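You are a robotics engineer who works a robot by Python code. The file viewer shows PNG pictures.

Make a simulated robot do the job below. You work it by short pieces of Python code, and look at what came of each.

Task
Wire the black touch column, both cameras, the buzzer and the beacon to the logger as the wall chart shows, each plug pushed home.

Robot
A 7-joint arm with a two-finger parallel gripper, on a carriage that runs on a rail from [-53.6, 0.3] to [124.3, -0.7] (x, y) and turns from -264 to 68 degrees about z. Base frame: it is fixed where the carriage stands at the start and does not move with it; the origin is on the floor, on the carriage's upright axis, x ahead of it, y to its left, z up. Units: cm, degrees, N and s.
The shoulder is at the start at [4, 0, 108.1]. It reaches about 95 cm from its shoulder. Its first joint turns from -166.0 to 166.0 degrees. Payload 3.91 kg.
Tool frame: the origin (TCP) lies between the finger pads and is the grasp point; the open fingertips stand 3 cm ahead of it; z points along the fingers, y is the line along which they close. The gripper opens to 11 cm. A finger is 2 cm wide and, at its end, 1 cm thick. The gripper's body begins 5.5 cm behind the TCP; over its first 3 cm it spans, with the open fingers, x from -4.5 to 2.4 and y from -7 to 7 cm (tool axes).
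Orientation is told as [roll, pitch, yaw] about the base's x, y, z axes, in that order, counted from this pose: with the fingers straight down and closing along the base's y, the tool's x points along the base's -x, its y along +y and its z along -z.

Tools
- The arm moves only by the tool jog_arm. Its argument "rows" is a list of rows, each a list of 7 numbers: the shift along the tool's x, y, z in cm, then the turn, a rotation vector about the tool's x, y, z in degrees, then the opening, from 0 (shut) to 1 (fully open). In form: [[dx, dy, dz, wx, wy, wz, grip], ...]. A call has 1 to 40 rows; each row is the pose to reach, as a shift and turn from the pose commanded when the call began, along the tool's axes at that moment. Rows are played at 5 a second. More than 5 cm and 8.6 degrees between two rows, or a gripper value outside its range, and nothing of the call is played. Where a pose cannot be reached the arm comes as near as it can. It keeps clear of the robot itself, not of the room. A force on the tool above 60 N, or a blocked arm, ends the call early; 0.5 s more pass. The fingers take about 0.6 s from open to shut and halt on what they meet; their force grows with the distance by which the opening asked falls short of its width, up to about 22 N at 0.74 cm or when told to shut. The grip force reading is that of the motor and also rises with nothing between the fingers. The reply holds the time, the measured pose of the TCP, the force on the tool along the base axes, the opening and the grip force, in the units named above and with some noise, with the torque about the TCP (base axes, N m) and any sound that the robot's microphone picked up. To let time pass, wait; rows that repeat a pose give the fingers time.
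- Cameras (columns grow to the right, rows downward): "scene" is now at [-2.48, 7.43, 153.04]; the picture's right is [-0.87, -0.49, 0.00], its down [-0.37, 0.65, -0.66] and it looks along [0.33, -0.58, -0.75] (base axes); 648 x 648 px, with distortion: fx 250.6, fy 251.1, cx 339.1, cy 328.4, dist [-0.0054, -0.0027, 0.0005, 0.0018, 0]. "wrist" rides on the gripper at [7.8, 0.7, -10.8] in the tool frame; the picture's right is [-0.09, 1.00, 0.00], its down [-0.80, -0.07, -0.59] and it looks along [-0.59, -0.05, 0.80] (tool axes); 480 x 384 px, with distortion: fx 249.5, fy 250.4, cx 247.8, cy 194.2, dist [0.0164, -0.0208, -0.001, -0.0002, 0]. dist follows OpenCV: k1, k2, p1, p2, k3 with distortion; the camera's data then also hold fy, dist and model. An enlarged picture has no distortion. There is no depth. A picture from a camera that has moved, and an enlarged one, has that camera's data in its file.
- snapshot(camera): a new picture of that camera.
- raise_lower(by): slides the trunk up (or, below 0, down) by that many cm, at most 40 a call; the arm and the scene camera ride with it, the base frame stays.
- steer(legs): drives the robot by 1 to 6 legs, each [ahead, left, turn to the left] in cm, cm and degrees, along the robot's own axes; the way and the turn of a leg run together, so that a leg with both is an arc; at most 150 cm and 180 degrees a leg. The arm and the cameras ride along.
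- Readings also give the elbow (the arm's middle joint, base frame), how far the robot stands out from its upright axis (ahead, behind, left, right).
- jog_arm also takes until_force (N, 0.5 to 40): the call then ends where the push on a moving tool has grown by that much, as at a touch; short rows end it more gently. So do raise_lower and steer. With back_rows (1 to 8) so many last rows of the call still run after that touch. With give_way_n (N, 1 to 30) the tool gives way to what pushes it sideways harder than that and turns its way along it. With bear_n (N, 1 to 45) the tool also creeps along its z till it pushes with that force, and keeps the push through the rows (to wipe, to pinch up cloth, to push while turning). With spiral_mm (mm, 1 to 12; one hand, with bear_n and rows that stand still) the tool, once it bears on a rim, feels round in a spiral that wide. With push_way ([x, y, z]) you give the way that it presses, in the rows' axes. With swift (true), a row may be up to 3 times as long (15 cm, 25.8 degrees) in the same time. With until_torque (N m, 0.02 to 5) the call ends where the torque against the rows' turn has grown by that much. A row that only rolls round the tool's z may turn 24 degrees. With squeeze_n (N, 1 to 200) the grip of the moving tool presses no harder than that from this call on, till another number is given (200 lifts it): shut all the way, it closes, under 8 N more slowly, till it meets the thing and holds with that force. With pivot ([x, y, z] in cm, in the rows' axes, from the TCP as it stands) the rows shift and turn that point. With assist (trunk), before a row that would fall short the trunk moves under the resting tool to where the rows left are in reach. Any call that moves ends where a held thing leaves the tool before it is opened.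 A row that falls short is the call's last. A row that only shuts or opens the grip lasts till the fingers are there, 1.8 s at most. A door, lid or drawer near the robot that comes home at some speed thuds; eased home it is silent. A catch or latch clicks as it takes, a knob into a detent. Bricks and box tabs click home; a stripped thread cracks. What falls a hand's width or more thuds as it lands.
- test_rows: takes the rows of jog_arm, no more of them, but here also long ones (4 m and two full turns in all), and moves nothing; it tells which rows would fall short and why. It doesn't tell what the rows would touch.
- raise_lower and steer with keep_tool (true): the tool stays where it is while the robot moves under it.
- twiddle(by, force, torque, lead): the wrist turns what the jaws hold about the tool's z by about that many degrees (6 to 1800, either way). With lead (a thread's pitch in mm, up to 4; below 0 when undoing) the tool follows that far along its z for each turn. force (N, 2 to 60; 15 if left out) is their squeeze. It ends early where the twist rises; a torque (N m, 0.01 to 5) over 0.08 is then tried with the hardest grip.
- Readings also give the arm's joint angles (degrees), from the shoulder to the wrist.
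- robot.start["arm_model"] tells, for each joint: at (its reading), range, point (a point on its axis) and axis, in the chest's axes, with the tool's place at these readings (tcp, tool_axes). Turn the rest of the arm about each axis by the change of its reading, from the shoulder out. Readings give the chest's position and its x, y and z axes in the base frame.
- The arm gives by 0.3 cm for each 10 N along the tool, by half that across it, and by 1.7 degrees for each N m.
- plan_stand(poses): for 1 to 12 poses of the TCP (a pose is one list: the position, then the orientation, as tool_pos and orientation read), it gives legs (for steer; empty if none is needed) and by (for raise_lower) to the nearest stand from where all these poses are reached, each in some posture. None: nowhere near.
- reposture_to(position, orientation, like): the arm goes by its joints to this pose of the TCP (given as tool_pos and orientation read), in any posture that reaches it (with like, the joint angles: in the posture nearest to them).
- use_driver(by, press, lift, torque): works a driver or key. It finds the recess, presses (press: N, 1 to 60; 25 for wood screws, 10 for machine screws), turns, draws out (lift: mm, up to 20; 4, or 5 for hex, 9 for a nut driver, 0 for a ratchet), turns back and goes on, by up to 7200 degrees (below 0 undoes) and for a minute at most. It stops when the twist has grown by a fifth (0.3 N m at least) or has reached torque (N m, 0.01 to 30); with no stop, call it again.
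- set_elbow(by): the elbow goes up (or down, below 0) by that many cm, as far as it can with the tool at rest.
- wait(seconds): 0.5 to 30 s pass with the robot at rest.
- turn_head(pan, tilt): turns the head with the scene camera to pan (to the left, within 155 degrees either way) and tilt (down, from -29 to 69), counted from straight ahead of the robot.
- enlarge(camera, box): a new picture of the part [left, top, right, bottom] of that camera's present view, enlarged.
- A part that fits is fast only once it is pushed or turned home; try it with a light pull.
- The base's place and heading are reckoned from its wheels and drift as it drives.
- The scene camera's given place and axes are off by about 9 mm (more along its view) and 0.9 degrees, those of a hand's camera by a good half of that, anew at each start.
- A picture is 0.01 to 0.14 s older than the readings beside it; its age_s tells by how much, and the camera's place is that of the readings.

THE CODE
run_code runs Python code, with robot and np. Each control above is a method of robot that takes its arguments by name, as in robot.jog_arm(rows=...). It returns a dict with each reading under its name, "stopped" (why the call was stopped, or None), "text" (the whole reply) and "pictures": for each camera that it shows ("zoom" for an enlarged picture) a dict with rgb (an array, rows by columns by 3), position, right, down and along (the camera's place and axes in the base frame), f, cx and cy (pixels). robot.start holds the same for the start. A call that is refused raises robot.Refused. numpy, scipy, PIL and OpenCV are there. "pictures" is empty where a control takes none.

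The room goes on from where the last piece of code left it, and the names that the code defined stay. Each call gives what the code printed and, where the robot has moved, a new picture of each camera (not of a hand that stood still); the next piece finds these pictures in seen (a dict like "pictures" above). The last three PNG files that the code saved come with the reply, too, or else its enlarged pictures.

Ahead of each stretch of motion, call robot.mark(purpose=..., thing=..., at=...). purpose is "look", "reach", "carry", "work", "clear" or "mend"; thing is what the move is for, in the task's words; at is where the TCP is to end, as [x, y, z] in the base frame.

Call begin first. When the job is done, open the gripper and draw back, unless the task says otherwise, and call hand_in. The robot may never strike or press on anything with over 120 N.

Request:
begin()

```text
The code runs in /workdir/runs/start0.
t: 0.0
tool_pos: [44.53, 12.97, 120.28]
orientation: [0.1, 0.0, 0.0]
wrist_force: [-0.8, -1.5, -0.2]
ft_torque: [0.03, 0.03, -0.02]
finger_gap: 11.01
grip_force: 0.1
joint angles: [-0.7, 4.6, 18.4, 99.4, -1.5, 76.2, 19.4]
elbow: [10.64, 1.19, 145.46]
trunk travel left (down, up): [-52.6, 6.4]
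robot x, y, heading: [0.04, -0.12, 0.2]
stands out: [145.4, 74.7, 22.0, 20.9]
chest position: [0.08, -0.01, 108.11]
chest axes: [[1.0, 0.0, 0.0], [0.0, 1.0, 0.0], [0.0, 0.0, 1.0]]
head pan, tilt: [-60.5, 48.5]
at 0 s; pictures: scene, wrist
```

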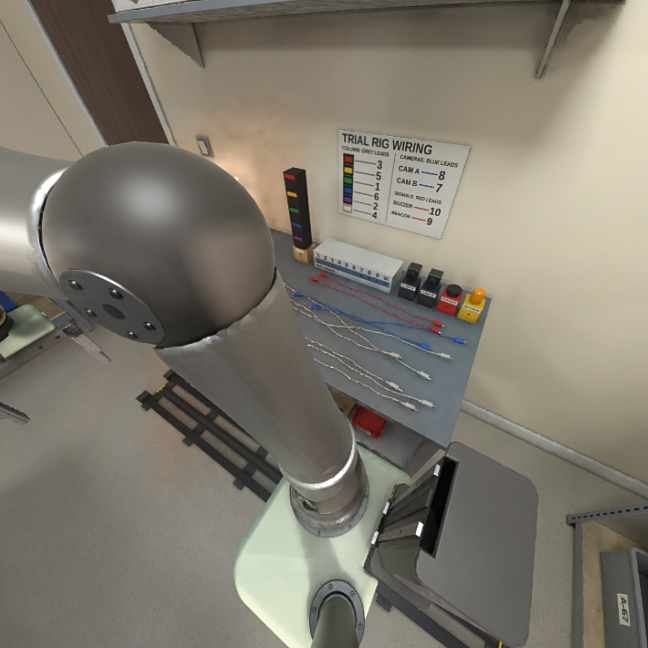

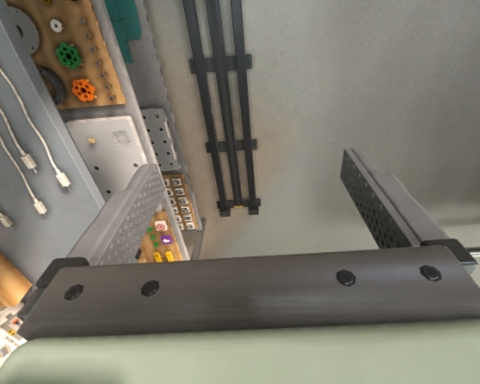

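```python
print(robot.start.keys())
print({k:v for k,v in robot.start.items() if k not in ('pictures','text')})
print({k:{kk:vv for kk,vv in v.items() if kk!='rgb'} for k,v in robot.start['pictures'].items()})
r=robot.enlarge(camera='scene',box=[325,115,485,255])
r=robot.enlarge(camera='scene',box=[265,220,505,460])
r=robot.enlarge(camera='scene',box=[260,160,410,310])
print(r['text'])
```

```text
dict_keys(['stopped', 'text', 't', 'tool_pos', 'orientation', 'wrist_force', 'ft_torque', 'finger_gap', 'grip_force', 'joint angles', 'elbow', 'trunk travel left (down, up)', 'robot x, y, heading', 'stands out', 'chest position', 'chest axes', 'head pan, tilt', 'pictures', 'arm_model'])
{'stopped': None, 't': 0.0, 'tool_pos': [44.53, 12.97, 120.28], 'orientation': [0.1, 0.0, 0.0], 'wrist_force': [-0.8, -1.5, -0.2], 'ft_torque': [0.03, 0.03, -0.02], 'finger_gap': 11.01, 'grip_force': 0.1, 'joint angles': [-0.7, 4.6, 18.4, 99.4, -1.5, 76.2, 19.4], 'elbow': [10.64, 1.19, 145.46], 'trunk travel left (down, up)': [-52.6, 6.4], 'robot x, y, heading': [0.04, -0.12, 0.2], 'stands out': [145.4, 74.7, 22.0, 20.9], 'chest position': [0.08, -0.01, 108.11], 'chest axes': [[1.0, 0.0, 0.0], [0.0, 1.0, 0.0], [0.0, 0.0, 1.0]], 'head pan, tilt': [-60.5, 48.5], 'arm_model': {'at': [-0.7, 4.64, 18.35, 99.39, -1.51, 76.21, 19.36], 'range': [[-164.0, 164.0], [-84.0, 118.0], [-147.0, 147.0], [2.0, 147.0], [-164.0, 164.0], [-115.0, 115.0], [-172.0, 172.0]], 'point': [[4.0, 0.0, -16.0], [4.0, 0.0, 0.0], [4.92, 0.01, 11.36], [10.63, 1.27, 37.59], [22.07, 5.19, 38.51], [44.5, 13.07, 32.68], [44.5, 13.07, 25.68]], 'axis': [[0.0, 0.0, -1.0], [-0.0123, 0.9999, 0.0], [0.0808, 0.001, 0.9967], [-0.3255, 0.9452, 0.0255], [0.9163, 0.3219, -0.2383], [-0.3315, 0.9434, -0.0001], [0.0001, -0.0001, -1.0]], 'slides':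 [False, False, False, False, False, False, False], 'tcp': [44.5, 13.07, 12.18], 'tool_axes': [[-1.0, 0.0, -0.0001], [0.0, 1.0, -0.0001], [0.0001, -0.0001, -1.0]]}}
{'scene': {'position': array([ -2.48,   7.43, 153.04]), 'right': array([-0.8707, -0.4918,  0.    ]), 'down': array([-0.3682,  0.6519, -0.6629]), 'along': array([ 0.326 , -0.5772, -0.7487]), 'f': 250.6, 'cx': 339.1, 'cy': 328.4, 'fy': 251.1, 'dist': array([-0.0054, -0.0027,  0.0005,  0.0018,  0.    ]), 'model': 'radial', 'age_s': 0.05}, 'wrist': {'position': array([ 36.94,  13.72, 131.29]), 'right': array([8.790e-02, 9.961e-01, 3.000e-04]), 'down': array([ 0.8015, -0.0709,  0.5938]), 'along': array([ 0.5916, -0.052 , -0.8046]), 'f': 249.5, 'cx': 247.8, 'cy': 194.2, 'fy': 250.4, 'dist': array([ 0.0164, -0.0208, -0.001 , -0.0002,  0.    ]), 'model': 'radial', 'age_s': 0.041}}
4.30 times; it has an f, cx and cy of its own
at 0 s; pictures: 002_zoom.png, 003_zoom.png, 004_zoom.png
```

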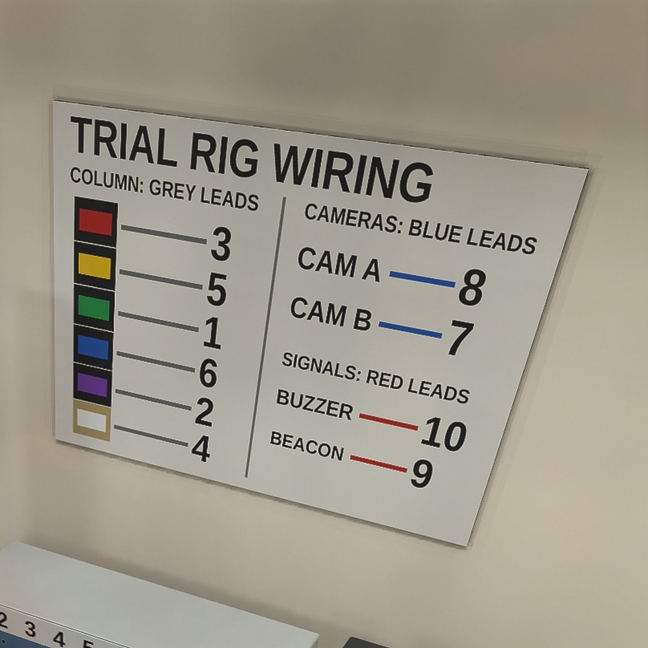

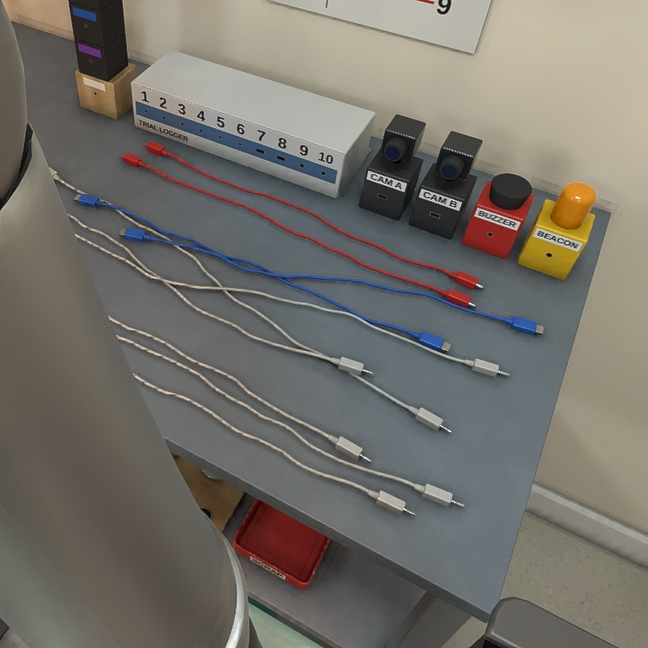

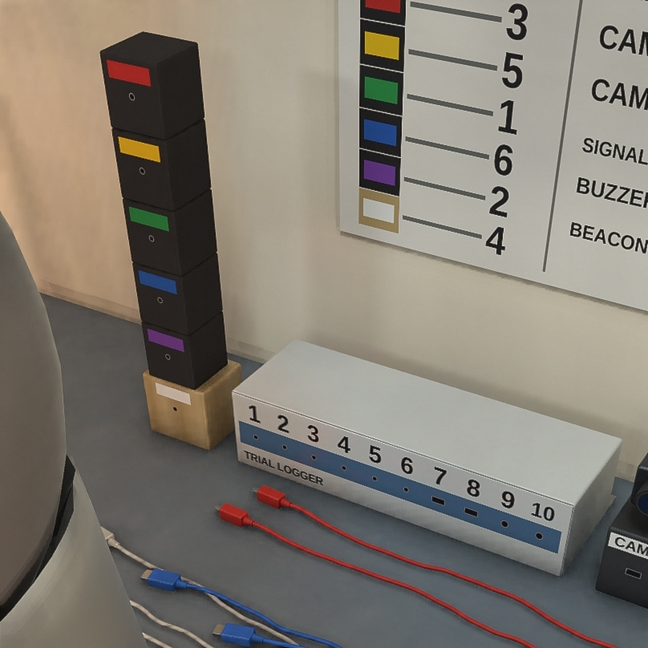

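```python
Z={}
for n,b in dict(a=[385,255,495,365],b=[375,335,475,435],c=[275,230,385,340]).items():
    r=robot.enlarge(camera='scene',box=b); Z[n]=r['pictures']['zoom']
    print({k:v for k,v in Z[n].items() if k!='rgb'})
```

```text
{'position': array([ -2.48,   7.43, 153.04]), 'right': array([-0.8707, -0.4918,  0.    ]), 'down': array([-0.3682,  0.6519, -0.6629]), 'along': array([ 0.326 , -0.5772, -0.7487]), 'f': 1476.6, 'cx': -270.5, 'cy': 432.7, 'age_s': 0.05}
{'position': array([ -2.48,   7.43, 153.04]), 'right': array([-0.8707, -0.4918,  0.    ]), 'down': array([-0.3682,  0.6519, -0.6629]), 'along': array([ 0.326 , -0.5772, -0.7487]), 'f': 1625.2, 'cx': -232.5, 'cy': -42.5, 'age_s': 0.05}
{'position': array([ -2.48,   7.43, 153.04]), 'right': array([-0.8707, -0.4918,  0.    ]), 'down': array([-0.3682,  0.6519, -0.6629]), 'along': array([ 0.326 , -0.5772, -0.7487]), 'f': 1472.9, 'cx': 378.2, 'cy': 579.1, 'age_s': 0.05}
at 0 s; pictures: 005_zoom.png, 006_zoom.png, 007_zoom.png
```

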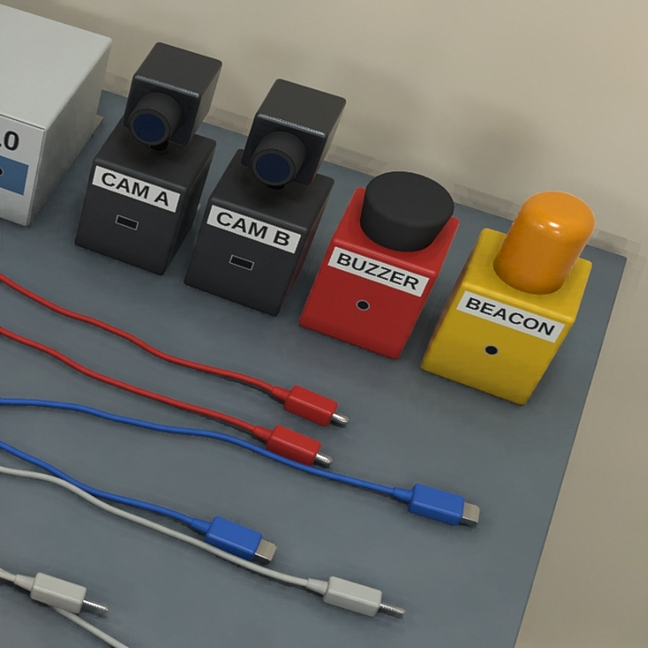

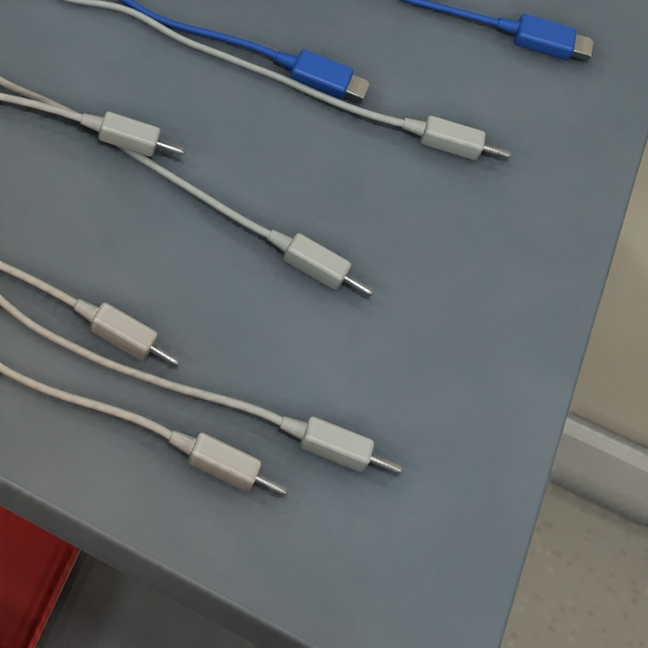

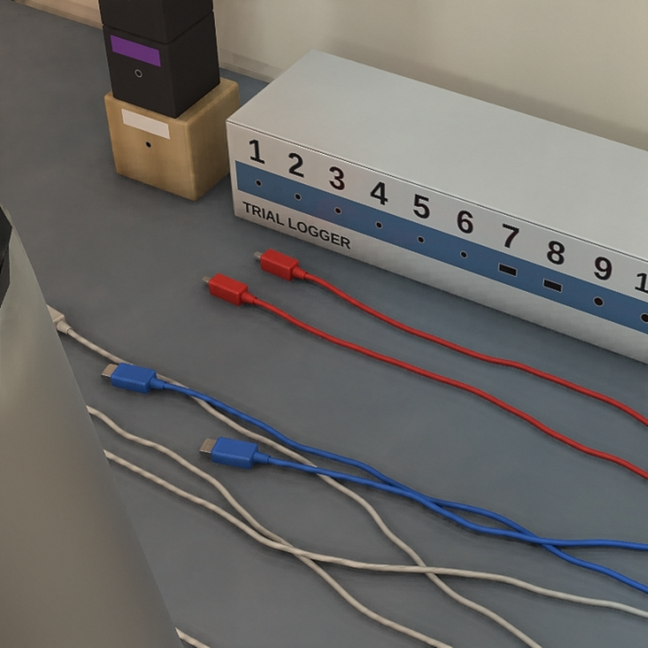

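```python
import cv2, os
from PIL import Image
r=robot.enlarge(camera='wrist',box=[0,20,240,260]); Z['w0']=r['pictures']['zoom']
print({k:v for k,v in Z['w0'].items() if k!='rgb'}, Z['w0']['rgb'].shape)
r=robot.enlarge(camera='wrist',box=[320,130,480,290]); Z['w1']=r['pictures']['zoom']
print({k:v for k,v in Z['w1'].items() if k!='rgb'}, Z['w1']['rgb'].shape)
r=robot.enlarge(camera='scene',box=[220,328,560,648]); Z['s1']=r['pictures']['zoom']
print({k:v for k,v in Z['s1'].items() if k!='rgb'}, Z['s1']['rgb'].shape)
print(os.getcwd(), os.listdir('.'))
```

```text
{'position': array([ 36.94,  13.72, 131.29]), 'right': array([8.790e-02, 9.961e-01, 3.000e-04]), 'down': array([ 0.8015, -0.0709,  0.5938]), 'along': array([ 0.5916, -0.052 , -0.8046]), 'f': 393.8, 'cx': 406.5, 'cy': 279.4, 'age_s': 0.041} (384, 480, 3)
{'position': array([ 36.94,  13.72, 131.29]), 'right': array([8.790e-02, 9.961e-01, 3.000e-04]), 'down': array([ 0.8015, -0.0709,  0.5938]), 'along': array([ 0.5916, -0.052 , -0.8046]), 'f': 598.2, 'cx': -126.6, 'cy': 153.1, 'age_s': 0.041} (384, 480, 3)
{'position': array([ -2.48,   7.43, 153.04]), 'right': array([-0.8707, -0.4918,  0.    ]), 'down': array([-0.3682,  0.6519, -0.6629]), 'along': array([ 0.326 , -0.5772, -0.7487]), 'f': 466.5, 'cx': 227.9, 'cy': 19.8, 'age_s': 0.05} (648, 648, 3)
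/workdir/runs/start0 ['now.json', '.link', '.new', '.mark', '.shown', 'printed.txt', 'pics']
at 0 s; pictures: 008_zoom.png, 009_zoom.png, 010_zoom.png
```

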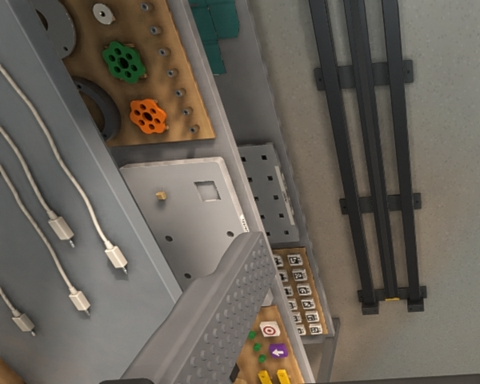

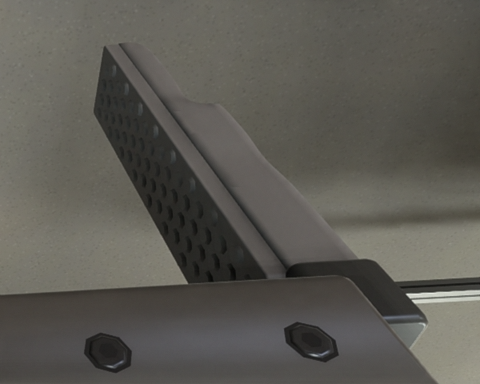

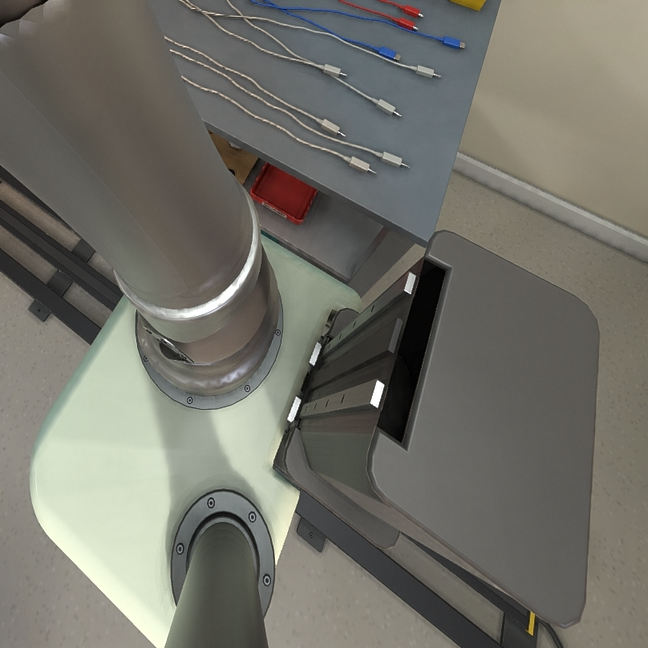

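```python
from scipy.spatial.transform import Rotation as Rot
from scipy.optimize import least_squares
np.set_printoptions(precision=2,suppress=True,linewidth=170)
def ray(p,u,v):
    fy=p.get('fy',p['f'])
    if 'dist' in p:
        K=np.array([[p['f'],0,p['cx']],[0,fy,p['cy']],[0,0,1.]])
        x,y=cv2.undistortPoints(np.array([[[u,v]]],float),K,np.array(p['dist'],float))[0,0]
    else: x,y=(u-p['cx'])/p['f'],(v-p['cy'])/fy
    d=np.array(p['along'])+x*np.array(p['right'])+y*np.array(p['down'])
    return np.array(p['position'],float),d/np.linalg.norm(d)
def onz(p,u,v,z):
    o,d=ray(p,u,v); return o+d*(z-o[2])/d[2]
def ony(p,u,v,y):
    o,d=ray(p,u,v); return o+d*(y-o[1])/d[1]
def proj(p,X):
    X=np.atleast_2d(X)-p['position']; z=X@p['along']; x=X@p['right']/z; y=X@p['down']/z
    if 'dist' in p:
        k1,k2,p1,p2,k3=p['dist']; r2=x*x+y*y; g=1+k1*r2+k2*r2**2+k3*r2**3
        x,y=x*g+2*p1*x*y+p2*(r2+2*x*x), y*g+p1*(r2+2*y*y)+2*p2*x*y
    return np.squeeze(np.c_[p['cx']+p['f']*x,p['cy']+p.get('fy',p['f'])*y])
S0=robot.start['pictures']['scene'];W0=robot.start['pictures']['wrist']
for z in (70,75,80,85,90):
    print(z,onz(Z['s1'],432,238,z),onz(Z['s1'],208,123,z),'|',onz(Z['w0'],5,0,z),onz(Z['w0'],172,298,z))
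print(proj(W0,[[43.53,7.47,117.28],[45.53,7.47,117.28],[43.53,18.47,117.28],[45.53,18.47,117.28]]))
print(proj(Z['w1'],[[43.53,18.47,117.28],[45.53,18.47,117.28]]))
print(os.listdir('pics'))
```

```text
70 [-20.3 -30.8  70. ] [ 23.65 -30.78  70.  ] | [ 33.61 -37.13  70.  ] [ 82.48 -37.45  70.  ]
75 [-19.22 -28.5   75.  ] [ 22.07 -28.48  75.  ] | [ 33.88 -32.98  75.  ] [ 78.76 -33.28  75.  ]
80 [-18.15 -26.2   80.  ] [ 20.5  -26.18  80.  ] | [ 34.15 -28.83  80.  ] [ 75.05 -29.1   80.  ]
85 [-17.08 -23.9   85.  ] [ 18.93 -23.88  85.  ] | [ 34.42 -24.68  85.  ] [ 71.33 -24.93  85.  ]
90 [-16.01 -21.59  90.  ] [ 17.35 -21.58  90.  ] | [ 34.69 -20.53  90.  ] [ 67.62 -20.75  90.  ]
[[156.58 152.13]
 [165.75 179.27]
 [336.73 137.4 ]
 [332.87 166.59]]
[[86.1  17.86]
 [77.01 87.33]]
['001_scene.png', '007_zoom.json', '004_zoom.png', '008_zoom.png', '000_scene.png', '003_zoom.json', '005_zoom.png', '002_zoom.json', '000_wrist.json', '000_scene.json', '001_wrist.json', '007_zoom.png', '010_zoom.json', '001_wrist.png', '008_zoom.json', '009_zoom.png', '000_wrist.png', '006_zoom.json', '006_zoom.png', '004_zoom.json', '010_zoom.png', '003_zoom.png', '009_zoom.json', '002_zoom.png', '005_zoom.json', '001_scene.json']
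at 0 s; pictures: none, as the robot has not moved
```

```python
zb=87
a,b,c=Z['a'],Z['b'],Z['c']
print('logger bottom L',onz(c,235,217,zb),'R',onz(a,25,224,zb))
print('col base',onz(c,117,173,zb),onz(c,196,199,zb))
for n,(p,q) in dict(camA=((76,245),(163,273)),camB=((185,285),(277,314)),buz=((301,325),(399,357)),bea=((423,369),(525,403))).items(): print(n,onz(a,*p,zb),onz(a,*q,zb))
print('back corner',onz(a,627,257,zb))
yl=onz(c,235,217,zb)[1]
for i,uv in enumerate([(258,183),(297,196),(338,211),(379,225),(421,240),(464,255),(508,270),(552,286),(598,301),(645,317)]): print(i+1,ony(c,*uv,yl))
print('logger top',ony(c,227,120,yl))
print('white',ony(c,148,145,onz(c,117,173,zb)[1]))
for n,p,u,v in [('r1',a,(285,396),(335,412)),('r2',a,(270,437),(318,453)),('b1',a,(412,498),(463,510)),('b2',a,(210,531),(260,547)),('g1',b,(425,130),(486,145)),('g2',b,(102,125),(158,141)),('g3',b,(290,246),(347,274)),('g4',b,(97,317),(153,344)),('g5',b,(305,433),(372,456)),('g6',b,(194,447),(257,474)),('r1L',c,(297,271),(263,259)),('r2L',c,(246,295),(211,284)),('b1L',c,(153,382),(114,374)),('b2L',c,(254,456),(215,449))]:
    A,B=onz(p,*u,zb+.6),onz(p,*v,zb+.6); print(n,A,B,np.linalg.norm(A-B).round(2))
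for uv in [(60,228),(116,256),(79,300),(22,322)]: print(onz(Z['w0'],*uv,zb+.6))
print('col top',ony(S0,290,170,-69))
print('shelf?')
```

```text
logger bottom L [ 54.03 -70.33  87.  ] R [ 18.07 -69.98  87.  ]
col base [ 65.43 -70.72  87.  ] [ 57.97 -70.84  87.  ]
camA [ 14.27 -69.65  87.  ] [  8.27 -69.84  87.  ]
camB [  6.64 -69.42  87.  ] [  0.63 -69.68  87.  ]
buz [ -0.98 -69.43  87.  ] [ -7.09 -69.6   87.  ]
bea [ -8.63 -69.27  87.  ] [-14.66 -69.38  87.  ]
back corner [-18.2 -86.6  87. ]
1 [ 51.67 -70.33  90.78]
2 [ 48.28 -70.33  90.77]
3 [ 44.79 -70.33  90.66]
4 [ 41.37 -70.33  90.63]
5 [ 37.94 -70.33  90.54]
6 [ 34.49 -70.33  90.48]
7 [ 31.05 -70.33  90.45]
8 [ 27.66 -70.33  90.34]
9 [ 24.21 -70.33  90.37]
10 [ 20.76 -70.33  90.35]
logger top [ 54.   -70.33  95.29]
white [ 61.92 -70.72  90.59]
r1 [ -1.8  -62.14  87.6 ] [ -4.77 -62.31  87.6 ] 2.97
r2 [ -1.94 -58.42  87.6 ] [ -4.73 -58.57  87.6 ] 2.8
b1 [-10.28 -57.81  87.6 ] [-12.99 -58.34  87.6 ] 2.76
b2 [ -0.98 -49.84  87.6 ] [ -3.73 -50.11  87.6 ] 2.76
g1 [ -7.7  -49.05  87.6 ] [-10.52 -49.62  87.6 ] 2.88
g2 [  6.24 -41.53  87.6 ] [  3.5  -41.98  87.6 ] 2.78
g3 [ -3.94 -39.37  87.6 ] [ -6.67 -39.21  87.6 ] 2.74
g4 [  2.49 -31.51  87.6 ] [ -0.18 -31.47  87.6 ] 2.67
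g5 [ -7.32 -30.69  87.6 ] [-10.1  -31.07  87.6 ] 2.8
g6 [ -3.4  -27.76  87.6 ] [ -6.11 -27.91  87.6 ] 2.71
r1L [ 45.9  -66.21  87.6 ] [ 48.83 -66.21  87.6 ] 2.93
r2L [ 47.61 -62.01  87.6 ] [ 50.5  -61.85  87.6 ] 2.9
b1L [ 47.93 -50.99  87.6 ] [ 50.7  -50.37  87.6 ] 2.84
b2L [ 38.13 -48.28  87.6 ] [ 40.66 -47.59  87.6 ] 2.63
[ 57.22 -31.79  87.6 ]
[ 61.86 -26.98  87.6 ]
[ 68.58 -36.2   87.6 ]
[ 71.89 -47.17  87.6 ]
col top [ 60.1  -69.   124.92]
shelf?
at 0 s; pictures: none, as the robot has not moved
```

```python
R0=np.diag([-1.,1,-1])
def Rof(o): return Rot.from_euler('xyz',o,degrees=True).as_matrix()@R0
def oof(R): return Rot.from_matrix(R@R0).as_euler('xyz',degrees=True)
def Rtool(yaw,tilt,lean=0):
    # plug axis = Rz(yaw) x ; fingers lean forward by tilt; lean = roll about plug axis
    return (Rot.from_euler('z',yaw,degrees=True)*Rot.from_euler('x',lean,degrees=True)*Rot.from_euler('y',-tilt,degrees=True)).as_matrix()@R0
print(Rtool(-90,25), oof(Rtool(-90,25)))
def rel(p0,Ra,p,R,g):
    return list(map(float,np.r_[Ra.T@(p-p0),Rot.from_matrix(Ra.T@R).as_rotvec(degrees=True),g]))
p0=np.array(robot.start['tool_pos']);Ra=Rof(robot.start['orientation'])
keys=[('hov',(30,-45,105),-90),('r1R',(-3,-62,88),-180),('hov',(-3,-55,100),-135),('beacon',(-11.6,-67.8,90.5),-90),('hov',(20,-55,100),-45),('r1L',(47,-66,88),0),('p9',(24,-68,90.5),-90),('hov',(10,-45,100),-135),('g5R',(-9,-31,88),-175),('g6R',(-5,-28,88),-175),('hov',(20,-45,100),-135),('p4',(41,-68,90.5),-90),('gL',(62,-27,88),25),('gL2',(72,-47,88),10),('white',(62,-68,90.5),-90),('red',(62,-68,120),-90)]
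for head,dx in ((0,27),(-90,30)):
    T=Rot.from_euler('z',-head,degrees=True).as_matrix()
    rows=[]
    for n,G,yaw in keys:
        R=Rtool(yaw,25); p=np.array(G)-3*R[:,2]
        rows.append(rel(p0,Ra,T@(p-[dx,0,0]),T@R,.3))
    for sl in (slice(0,7),slice(7,12),slice(11,16)):
        try: print(head,sl,robot.test_rows(rows=[rows[0]]+rows[sl])['text'])
        except robot.Refused as e: print('ref',e)
```

```text
[[-0.    1.    0.  ]
 [ 0.91  0.   -0.42]
 [-0.42  0.   -0.91]] [  0. -25. -90.]
0 slice(0, 7, None) would fall short: row 3, 4, 5, 6, 7 (row 3: the arm would meet the robot's body; short by 13.0 cm and 88.0 degrees; another posture of the arm reaches the last pose; with assist the robot looks for a place from which the rows are in reach)
0 slice(7, 12, None) would fall short: row 3, 4, 5 (row 3: the arm would meet the robot's body; short by 14.9 cm and 23.0 degrees; another posture of the arm reaches the last pose; with assist the robot looks for a place from which the rows are in reach)
0 slice(11, 16, None) every row is in reach
-90 slice(0, 7, None) every row is in reach
-90 slice(7, 12, None) every row is in reach
-90 slice(11, 16, None) every row is in reach
at 0 s; pictures: scene, wrist
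```

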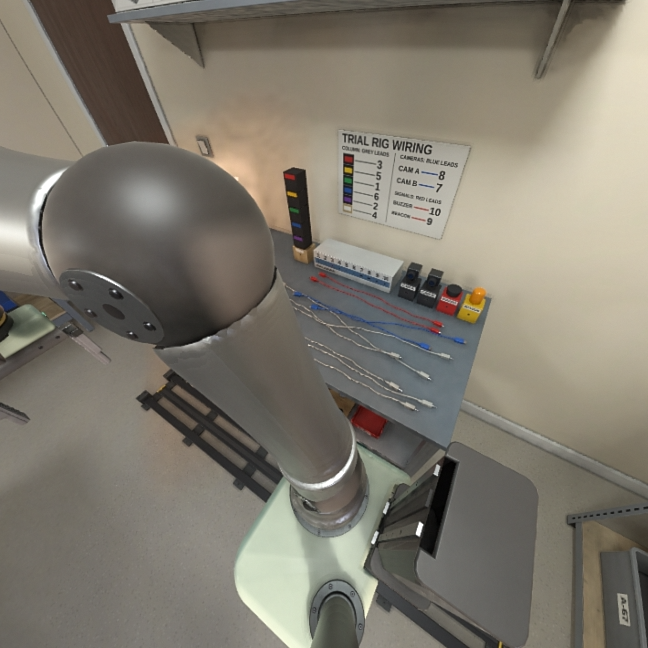

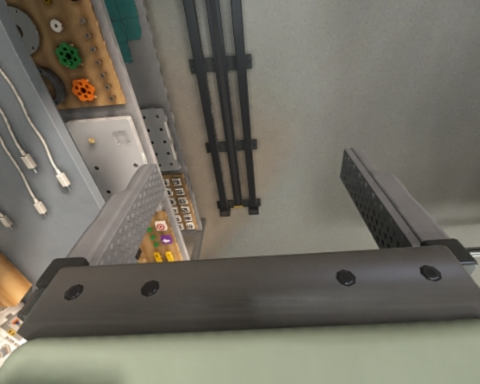

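```python
robot.mark(purpose='reach',thing='bench with the leads and the logger',at=[43,-44.5,120.3])
r=robot.steer(legs=[[30,0,0],[0,0,-90]]); print(r['text'])
r=robot.turn_head(pan=-12,tilt=48); print(r['text'])
```

```text
t: 5.5
tool_pos: [44.52, -43.86, 120.21]
orientation: [0.0, 0.0, -86.9]
wrist_force: [-0.4, -0.2, 0.2]
ft_torque: [-0.02, -0.01, 0.0]
finger_gap: 11.01
grip_force: 0.1
joint angles: [-0.7, 4.6, 18.3, 99.4, -1.5, 76.2, 19.3]
elbow: [30.93, -10.63, 145.45]
trunk travel left (down, up): [-52.6, 6.4]
robot x, y, heading: [29.44, -0.24, -86.8]
stands out: [49.5, 20.9, 116.8, 104.2]
chest position: [29.08, -0.18, 108.17]
chest axes: [[0.0536, -0.9986, 0.0], [0.9986, 0.0536, 0.0001], [-0.0001, 0.0, 1.0]]
head pan, tilt: [-60.5, 48.5]
t: 7.1
tool_pos: [44.57, -43.85, 120.2]
orientation: [0.0, 0.0, -86.9]
wrist_force: [-0.7, 0.3, -0.1]
ft_torque: [-0.01, 0.02, -0.03]
finger_gap: 11.01
grip_force: 0.1
joint angles: [-0.7, 4.6, 18.4, 99.4, -1.5, 76.2, 19.4]
elbow: [30.93, -10.63, 145.45]
trunk travel left (down, up): [-52.6, 6.4]
robot x, y, heading: [29.44, -0.23, -86.8]
stands out: [49.5, 20.9, 116.8, 104.2]
chest position: [29.08, -0.18, 108.17]
chest axes: [[0.0544, -0.9985, 0.0], [0.9985, 0.0544, 0.0], [0.0, 0.0, 1.0]]
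head pan, tilt: [-11.9, 48.0]
at 7 s; pictures: scene, wrist
```

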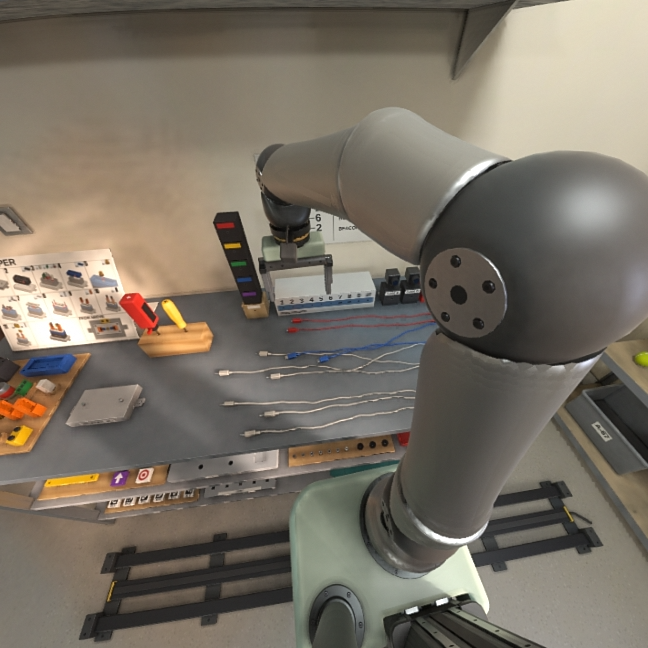

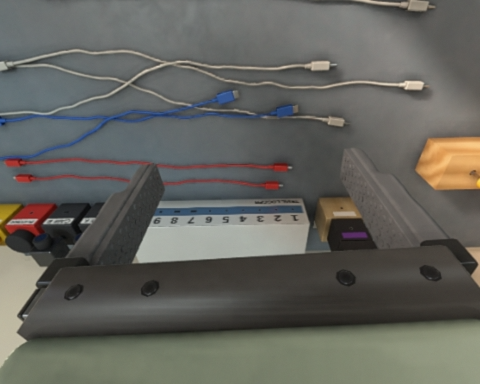

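```python
last=r
DB={}
def zoom(cam,box,name=None):
    r=robot.enlarge(camera=cam,box=[int(round(v)) for v in box]); p=r['pictures']['zoom']; p['cam']=cam
    p['tp']=np.array(last['tool_pos']);p['ori']=np.array(last['orientation']);p['q']=np.array(last['joint angles'])
    if name: DB[name]=p
    return p
S1=seen['scene'];W1=seen['wrist']
print({k:v for k,v in W1.items() if k!='rgb'});print({k:v for k,v in S1.items() if k!='rgb'})
zoom('scene',[205,170,385,350],'s1a');zoom('scene',[205,270,445,450],'s1b');zoom('wrist',[150,130,390,260],'w1a')
print(r.keys())
```

```text
{'position': array([ 44.71, -36.11, 131.2 ]), 'right': array([ 1.  , -0.03,  0.  ]), 'down': array([-0.03, -0.8 ,  0.59]), 'along': array([-0.02, -0.59, -0.8 ]), 'f': 249.5, 'cx': 247.8, 'cy': 194.2, 'fy': 250.4, 'dist': array([ 0.02, -0.02, -0.  , -0.  ,  0.  ]), 'model': 'radial', 'age_s': 0.049}
{'position': array([ 42.34,  -1.25, 153.12]), 'right': array([-0.99,  0.15,  0.  ]), 'down': array([ 0.11,  0.73, -0.67]), 'along': array([-0.1 , -0.66, -0.74]), 'f': 250.6, 'cx': 339.1, 'cy': 328.4, 'fy': 251.1, 'dist': array([-0.01, -0.  ,  0.  ,  0.  ,  0.  ]), 'model': 'radial', 'age_s': 0.025}
dict_keys(['stopped', 'text', 't', 'tool_pos', 'orientation', 'wrist_force', 'ft_torque', 'finger_gap', 'grip_force', 'joint angles', 'elbow', 'trunk travel left (down, up)', 'robot x, y, heading', 'stands out', 'chest position', 'chest axes', 'head pan, tilt', 'pictures'])
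at 7 s; pictures: 021_zoom.png, 022_zoom.png, 023_zoom.png
```

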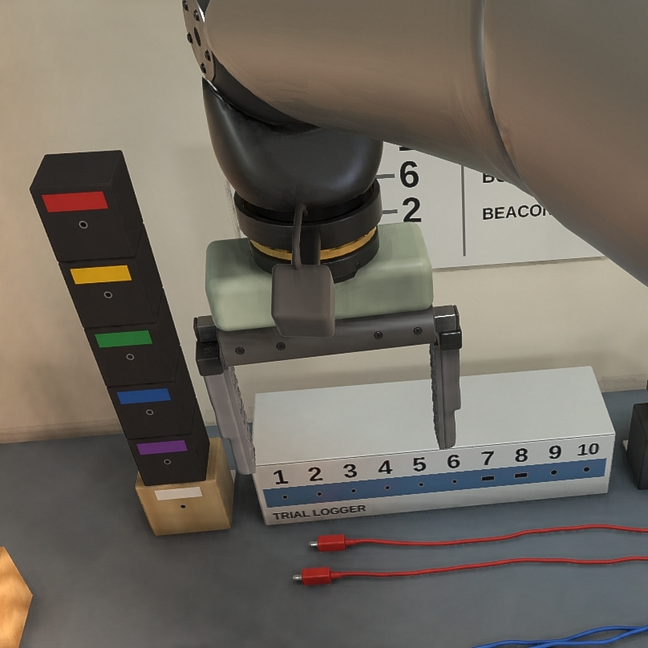

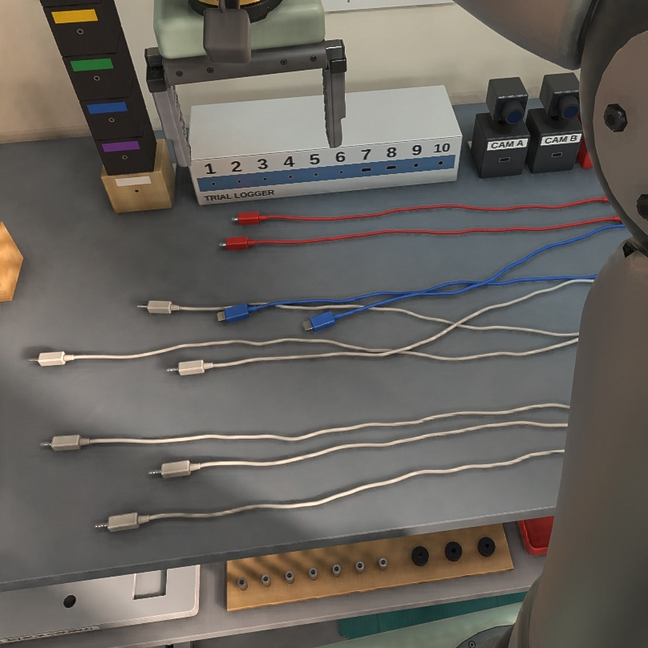

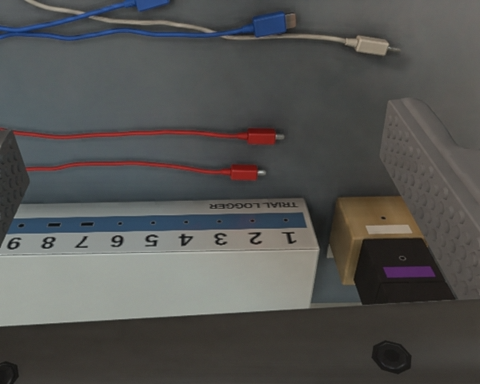

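```python
import time
def mosaic(cam,box,s=4,name=None):
    Wd,Hd=(480,384) if cam=='wrist' else (648,648)
    c0=(247.8,194.2) if cam=='wrist' else (339.1,328.4)
    f=250.*s; l,t,rr,b=box
    W,H=int((rr-l)*s),int((b-t)*s); cx,cy=(c0[0]-l)*s,(c0[1]-t)*s
    tw,th=Wd/s,Hd/s
    nx=max(1,int(np.ceil((rr-l-4)/(tw-4)))); ny=max(1,int(np.ceil((b-t-4)/(th-4))))
    xs=np.linspace(l,rr-tw,nx) if nx>1 else [(l+rr-tw)/2]; ys=np.linspace(t,b-th,ny) if ny>1 else [(t+b-th)/2]
    acc=np.zeros((H,W,3));wt=np.zeros((H,W))
    for y in ys:
        for x in xs:
            x=min(max(x,0),Wd-tw);y=min(max(y,0),Hd-th)
            p=zoom(cam,[x,y,x+tw,y+th]); k=f/p['f']
            M=np.array([[k,0,cx-k*p['cx']],[0,k,cy-k*p['cy']]])
            h,w=p['rgb'].shape[:2]
            m=np.minimum.outer(np.minimum(np.arange(h),np.arange(h)[::-1]),np.minimum(np.arange(w),np.arange(w)[::-1])).astype(np.float32); m=np.clip(m,0,12)**2
            im=cv2.warpAffine(p['rgb'].astype(np.float32),M,(W,H),flags=cv2.INTER_CUBIC,borderMode=cv2.BORDER_REPLICATE); mm=cv2.warpAffine(m,M,(W,H))
            acc+=im*mm[...,None];wt+=mm
    q=dict(p); q.update(rgb=np.clip(acc/np.maximum(wt,1e-6)[...,None],0,255).astype(np.uint8),f=f,cx=cx,cy=cy)
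    if name: DB[name]=q
    return q
def show(p,fn,box=None,k=1,pts=None,grid=0,gain=1):
    im=(p['rgb'] if isinstance(p,dict) else p); l=t=0
    if box is not None:
        l,t,rr,b=[int(round(v)) for v in box]; l=max(l,0);t=max(t,0); im=im[t:b,l:rr]
    if gain!=1: im=(255*(im/255.)**(1/gain)).astype(np.uint8)
    im=cv2.resize(im,None,fx=k,fy=k,interpolation=cv2.INTER_CUBIC if k>=1 else cv2.INTER_AREA).copy()
    f=lambda u,v:(int(round((u-l+.5)*k-.5)),int(round((v-t+.5)*k-.5)))
    if grid:
        for u in range(-(-l//grid)*grid,l+int(im.shape[1]/k),grid):
            x=f(u,0)[0]; cv2.line(im,(x,0),(x,8),(255,255,0),1); cv2.putText(im,str(u),(x+2,18),0,.35,(255,255,0),1)
        for v in range(-(-t//grid)*grid,t+int(im.shape[0]/k),grid):
            y=f(0,v)[1]; cv2.line(im,(0,y),(8,y),(255,255,0),1); cv2.putText(im,str(v),(9,y+4),0,.35,(255,255,0),1)
    if pts is not None:
        for u,v in np.atleast_2d(pts): cv2.drawMarker(im,f(u,v),(0,255,0),cv2.MARKER_CROSS,7,1)
    if fn: Image.fromarray(im).save(fn)
    return im
t0=time.time()
m=mosaic('wrist',[0,0,480,270],4,'W1'); print(time.time()-t0)
show(m,'a.png',[0,560,960,1080],1,grid=100);show(m,'b.png',[560,560,1520,1080],1,grid=100)
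show(m,'c.png',[300,150,1800,600],1,grid=100)
np.set_printoptions(precision=4);print({k:v for k,v in m.items() if k!='rgb'});np.set_printoptions(precision=2)
```

```text
17.35026717185974
{'position': array([ 44.71, -36.11, 131.2 ]), 'right': array([ 0.9994, -0.0338,  0.0012]), 'down': array([-0.028 , -0.8036,  0.5945]), 'along': array([-0.0191, -0.5943, -0.8041]), 'f': 1000.0, 'cx': 991.2, 'cy': 776.8, 'age_s': 0.049, 'cam': 'wrist', 'tp': array([ 44.57, -43.85, 120.2 ]), 'ori': array([  0. ,   0. , -86.9]), 'q': array([-0.7,  4.6, 18.4, 99.4, -1.5, 76.2, 19.4])}
at 7 s; pictures: a.png, b.png, c.png
```

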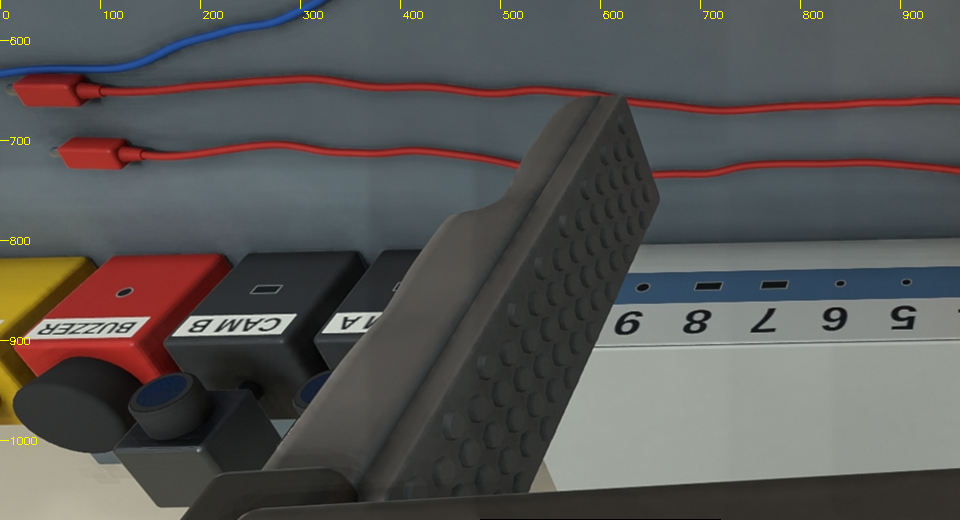

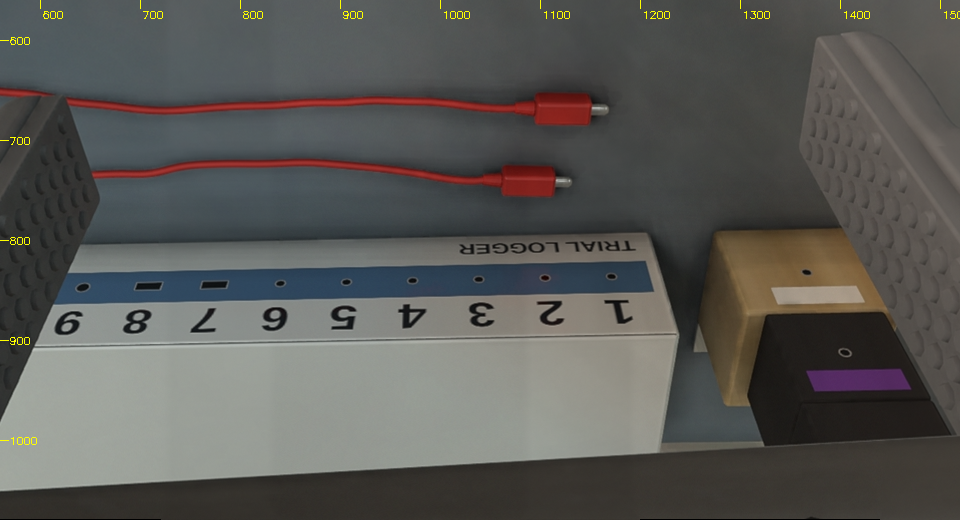

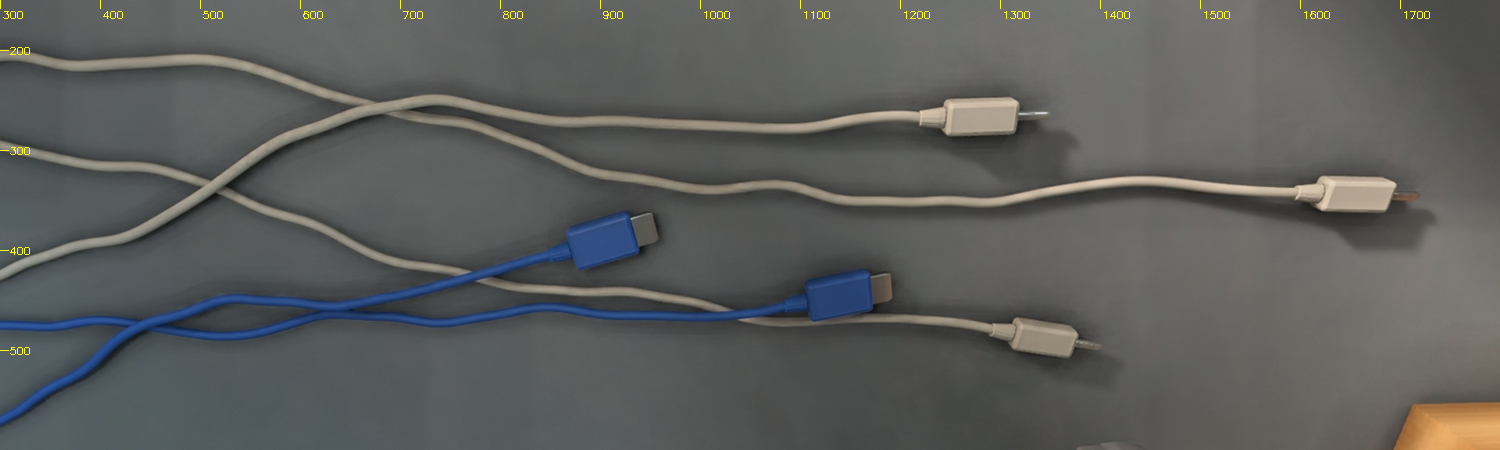

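```python
np.set_printoptions(precision=4)
for i in range(4):
    r=robot.snapshot(camera='wrist'); p=r['pictures']['wrist']; print(list(r.keys()),p['position'],p['along'],p['right'])
print(r['text'])
print(open('now.json').read()[:1500])
np.set_printoptions(precision=2)
ms=mosaic('scene',[205,200,425,340],6,'S1')
show(ms,'a.png',None,1,grid=100)
```

```text
['stopped', 'text', 'taken', 'pictures'] [ 44.71 -36.11 131.2 ] [-0.0191 -0.5943 -0.8041] [ 0.9994 -0.0338  0.0012]
['stopped', 'text', 'taken', 'pictures'] [ 44.71 -36.11 131.2 ] [-0.0191 -0.5943 -0.8041] [ 0.9994 -0.0338  0.0012]
['stopped', 'text', 'taken', 'pictures'] [ 44.71 -36.11 131.2 ] [-0.0191 -0.5943 -0.8041] [ 0.9994 -0.0338  0.0012]
['stopped', 'text', 'taken', 'pictures'] [ 44.71 -36.11 131.2 ] [-0.0191 -0.5943 -0.8041] [ 0.9994 -0.0338  0.0012]
taken
{"scene": "pics/020_scene", "wrist": "pics/020_wrist"}
at 7 s; pictures: a.png
```

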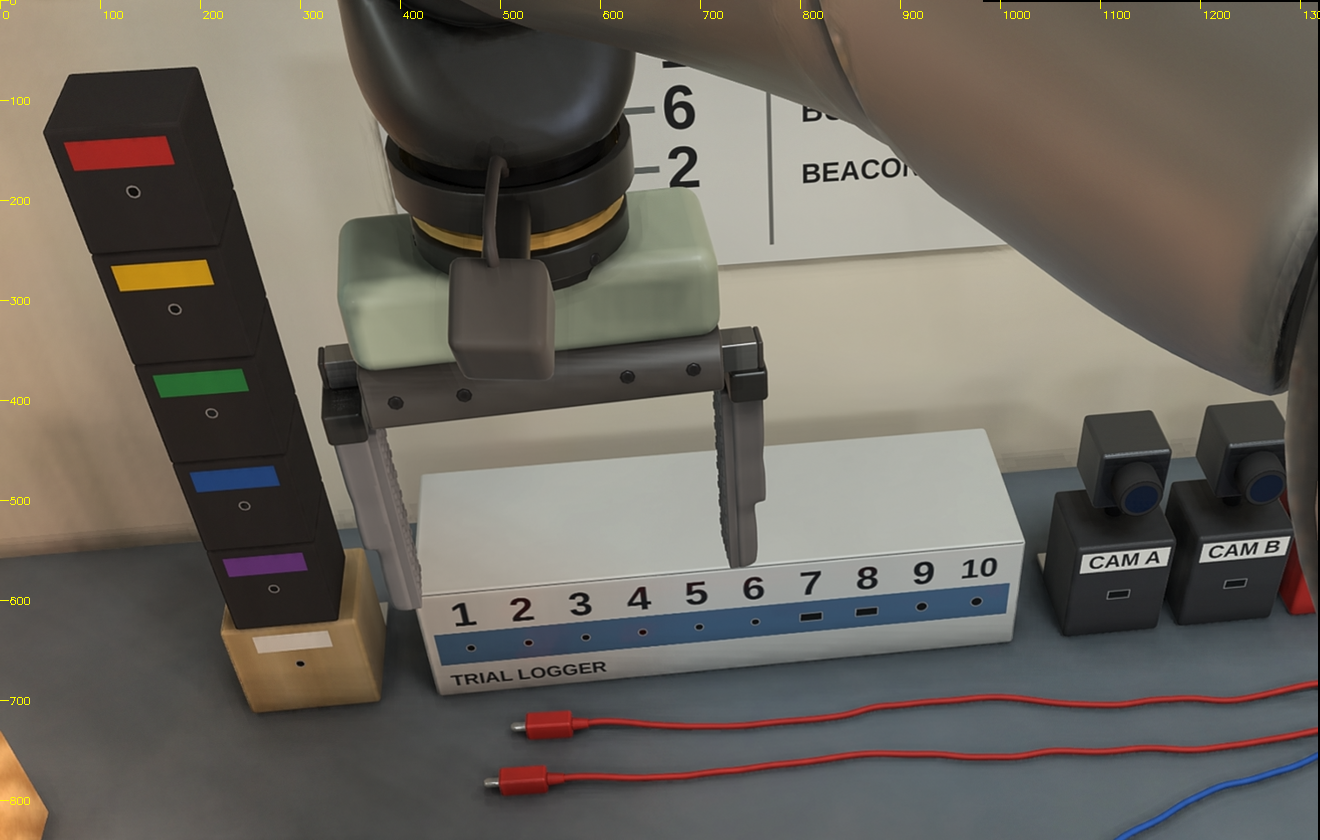

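```python
from scipy.interpolate import PchipInterpolator
LOG=[]
def upd(r):
    global last
    last=r; w=r['pictures'].get('wrist') if r.get('pictures') else None
    LOG.append(dict(t=r['t'],tp=np.array(r['tool_pos']),ori=np.array(r['orientation']),q=np.array(r['joint angles']),F=np.array(r['wrist_force']),cam=None if w is None else {k:v for k,v in w.items() if k!='rgb'}))
    return r
def state(r=None):
    r=r or last; R=Rof(r['orientation']); return np.array(r['tool_pos'],float),R
def par(p,R,ref=-90):
    # -> tip point, yaw, tilt, lean
    e=Rot.from_matrix(R@R0).as_euler('ZXY',degrees=True); yaw=(e[0]-ref+180)%360-180+ref
    return np.r_[p+3*R[:,2],yaw,-e[2],e[1]]
def unpar(v):
    R=Rtool(v[3],v[4],v[5]); return np.array(v[:3])-3*R[:,2],R
def cur(): return par(*state())
GRIP=1.0
def mkrows(wps,vmax=3.6,wmax=7.5,nmin=3,base=None,g0=None):
    p0,Ra=base or state(); v0=np.r_[par(p0,Ra),GRIP if g0 is None else g0]
    P=[v0]
    for w in wps:
        w=list(w)
        if len(w)==6: w=w+[P[-1][6]]
        P.append(np.array(w,float))
    P=np.array(P); d=np.diff(P,axis=0)
    seg=np.maximum(np.maximum(np.linalg.norm(d[:,:3],axis=1)/vmax,np.linalg.norm(d[:,3:6],axis=1)/wmax),1e-3)
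    s=np.r_[0,np.cumsum(seg)]
    f=PchipInterpolator(s,P,axis=0) if len(P)>2 else (lambda x:P[0]+np.outer(x/s[-1],d[0]))
    ss=np.linspace(0,s[-1],400);Q=f(ss);dq=np.diff(Q,axis=0)
    c=np.r_[0,np.cumsum(np.maximum(np.maximum(np.linalg.norm(dq[:,:3],axis=1)/vmax,np.linalg.norm(dq[:,3:6],axis=1)/wmax),1e-9))]
    L=c[-1]; n=max(nmin,int(np.ceil(L+2.5))); a=min(3.,n/2)
    tt=np.linspace(0,n,n*50+1); vel=np.minimum(1,np.minimum(tt,n-tt)/a); vel=np.sin(vel*np.pi/2)**1.3; pos=np.r_[0,np.cumsum((vel[1:]+vel[:-1])/2)]; pos=pos/pos[-1]*L
    V=f(np.interp(pos[50::50],c,ss))
    rows=[rel(p0,Ra,*unpar(v),float(np.clip(v[6],0,1))) for v in V]
    return rows,V
def brief(r):
    print('t',r['t'],'tip',par(*state(r)),'F',r['wrist_force'],'T',r['ft_torque'],'gap',r['finger_gap'],'gf',r['grip_force'],'stop',r['stopped'],'trunk',r['trunk travel left (down, up)'][1])
    ex=[l for l in r['text'].split('\n') if l.split(':')[0] not in ('t','tool_pos','orientation','wrist_force','ft_torque','finger_gap','grip_force','joint angles','elbow','trunk travel left (down, up)','robot x, y, heading','stands out','chest position','chest axes','head pan, tilt')]
    if ex: print('   ',ex)
def jog(rows,**kw):
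    global GRIP
    r=upd(robot.jog_arm(rows=rows,**kw)); GRIP=rows[-1][6]; brief(r); return r
def go(wps,vmax=3.6,wmax=7.5,nmin=3,test=True,**kw):
    rows,V=mkrows(wps,vmax,wmax,nmin)
    if test:
        t=robot.test_rows(rows=rows)['text']
        if 'every row' not in t: raise RuntimeError(t)
    return jog(rows,**kw)
def mark(purpose,thing,v): robot.mark(purpose=purpose,thing=thing,at=[round(float(x),1) for x in unpar(v)[0]])
print(cur())
tgt=[16,-55,102,-105,25,0,0.75]
rows,V=mkrows([tgt]); print(len(rows)); print(V)
mark('reach','right plug of the first red lead',[-3,-62,87.6,-180,25,0])
r=go([tgt]); print(r['joint angles'],r['elbow'],r['pictures'].keys())
```

```text
[ 44.57 -43.85 117.2  -86.9   -0.     0.  ]
13
[[  44.08  -44.04  116.94  -87.21    0.43    0.      1.  ]
 [  42.36  -44.71  116.03  -88.3     1.93    0.      0.98]
 [  39.8   -45.71  114.66  -89.92    4.17    0.      0.96]
 [  37.08  -46.77  113.22  -91.64    6.55    0.      0.93]
 [  34.36  -47.83  111.77  -93.37    8.93    0.      0.91]
 [  31.64  -48.89  110.32  -95.09   11.31    0.      0.89]
 [  28.93  -49.96  108.88  -96.81   13.69    0.      0.86]
 [  26.21  -51.02  107.43  -98.53   16.07    0.      0.84]
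 [  23.49  -52.08  105.98 -100.26   18.45    0.      0.82]
 [  20.77  -53.14  104.54 -101.98   20.83    0.      0.79]
 [  18.21  -54.14  103.17 -103.6    23.07    0.      0.77]
 [  16.49  -54.81  102.26 -104.69   24.57    0.      0.75]
 [  16.    -55.    102.   -105.     25.      0.      0.75]]
t 10.2 tip [  15.89  -55.01  102.   -104.98   24.8    -0.18] F [-0.1, -0.2, 0.4] T [0.0, 0.05, 0.01] gap 8.3 gf 0.2 stop None trunk 6.4
    ["joints allow a turn about the tool's z of: [230.0, -230.0]"]
[19.1, 14.3, 1.6, 116.5, -1.5, 24.4, 1.6] [25.77, -16.5, 144.01] dict_keys([])
at 10 s; pictures: scene, wrist
```

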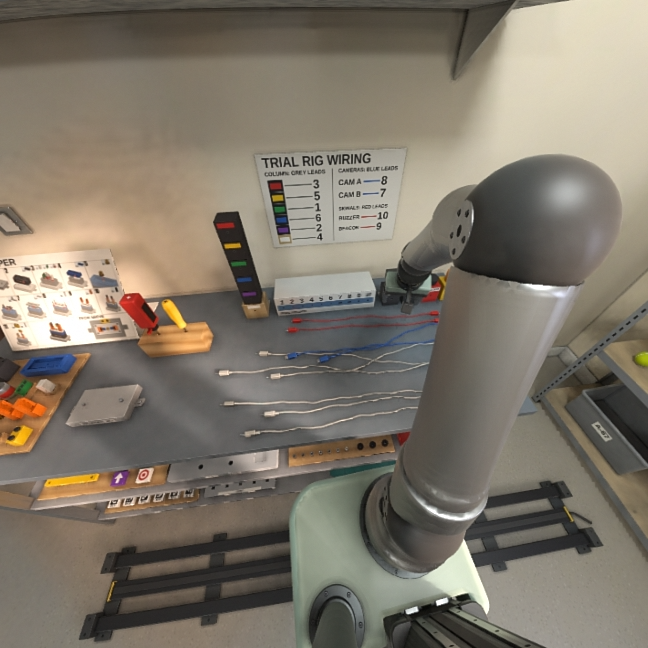

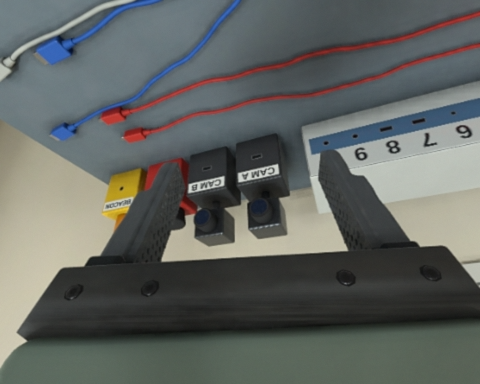

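```python
m=mosaic('wrist',[0,0,480,270],4,'W2')
show(m,'a.png',[100,350,1200,900],1,grid=100,gain=1.3);show(m,'b.png',[1100,350,1920,900],1,grid=100,gain=1.3)
def camrel(p):
    R=Rof(p['ori']); C=np.c_[p['right'],p['down'],p['along']]
    return R.T@(p['position']-p['tp']), Rot.from_matrix(R.T@C).as_rotvec(degrees=True)
print(camrel(DB['W1']),camrel(DB['W2']))
W0['tp']=np.array(robot.start['tool_pos']);W0['ori']=np.array(robot.start['orientation']);print(camrel(W0))
print(seen['wrist']['position'],m['position'])
```

```text
(array([  7.72,   0.56, -11.  ]), array([-27.67, -30.1 ,  91.51])) (array([  7.71,   0.79, -10.86]), array([-27.78, -30.22,  91.56]))
(array([  7.59,   0.77, -11.01]), array([-27.51, -30.18,  91.47]))
[ 19.99 -42.85 111.34] [ 19.99 -42.85 111.34]
at 10 s; pictures: a.png, b.png
```

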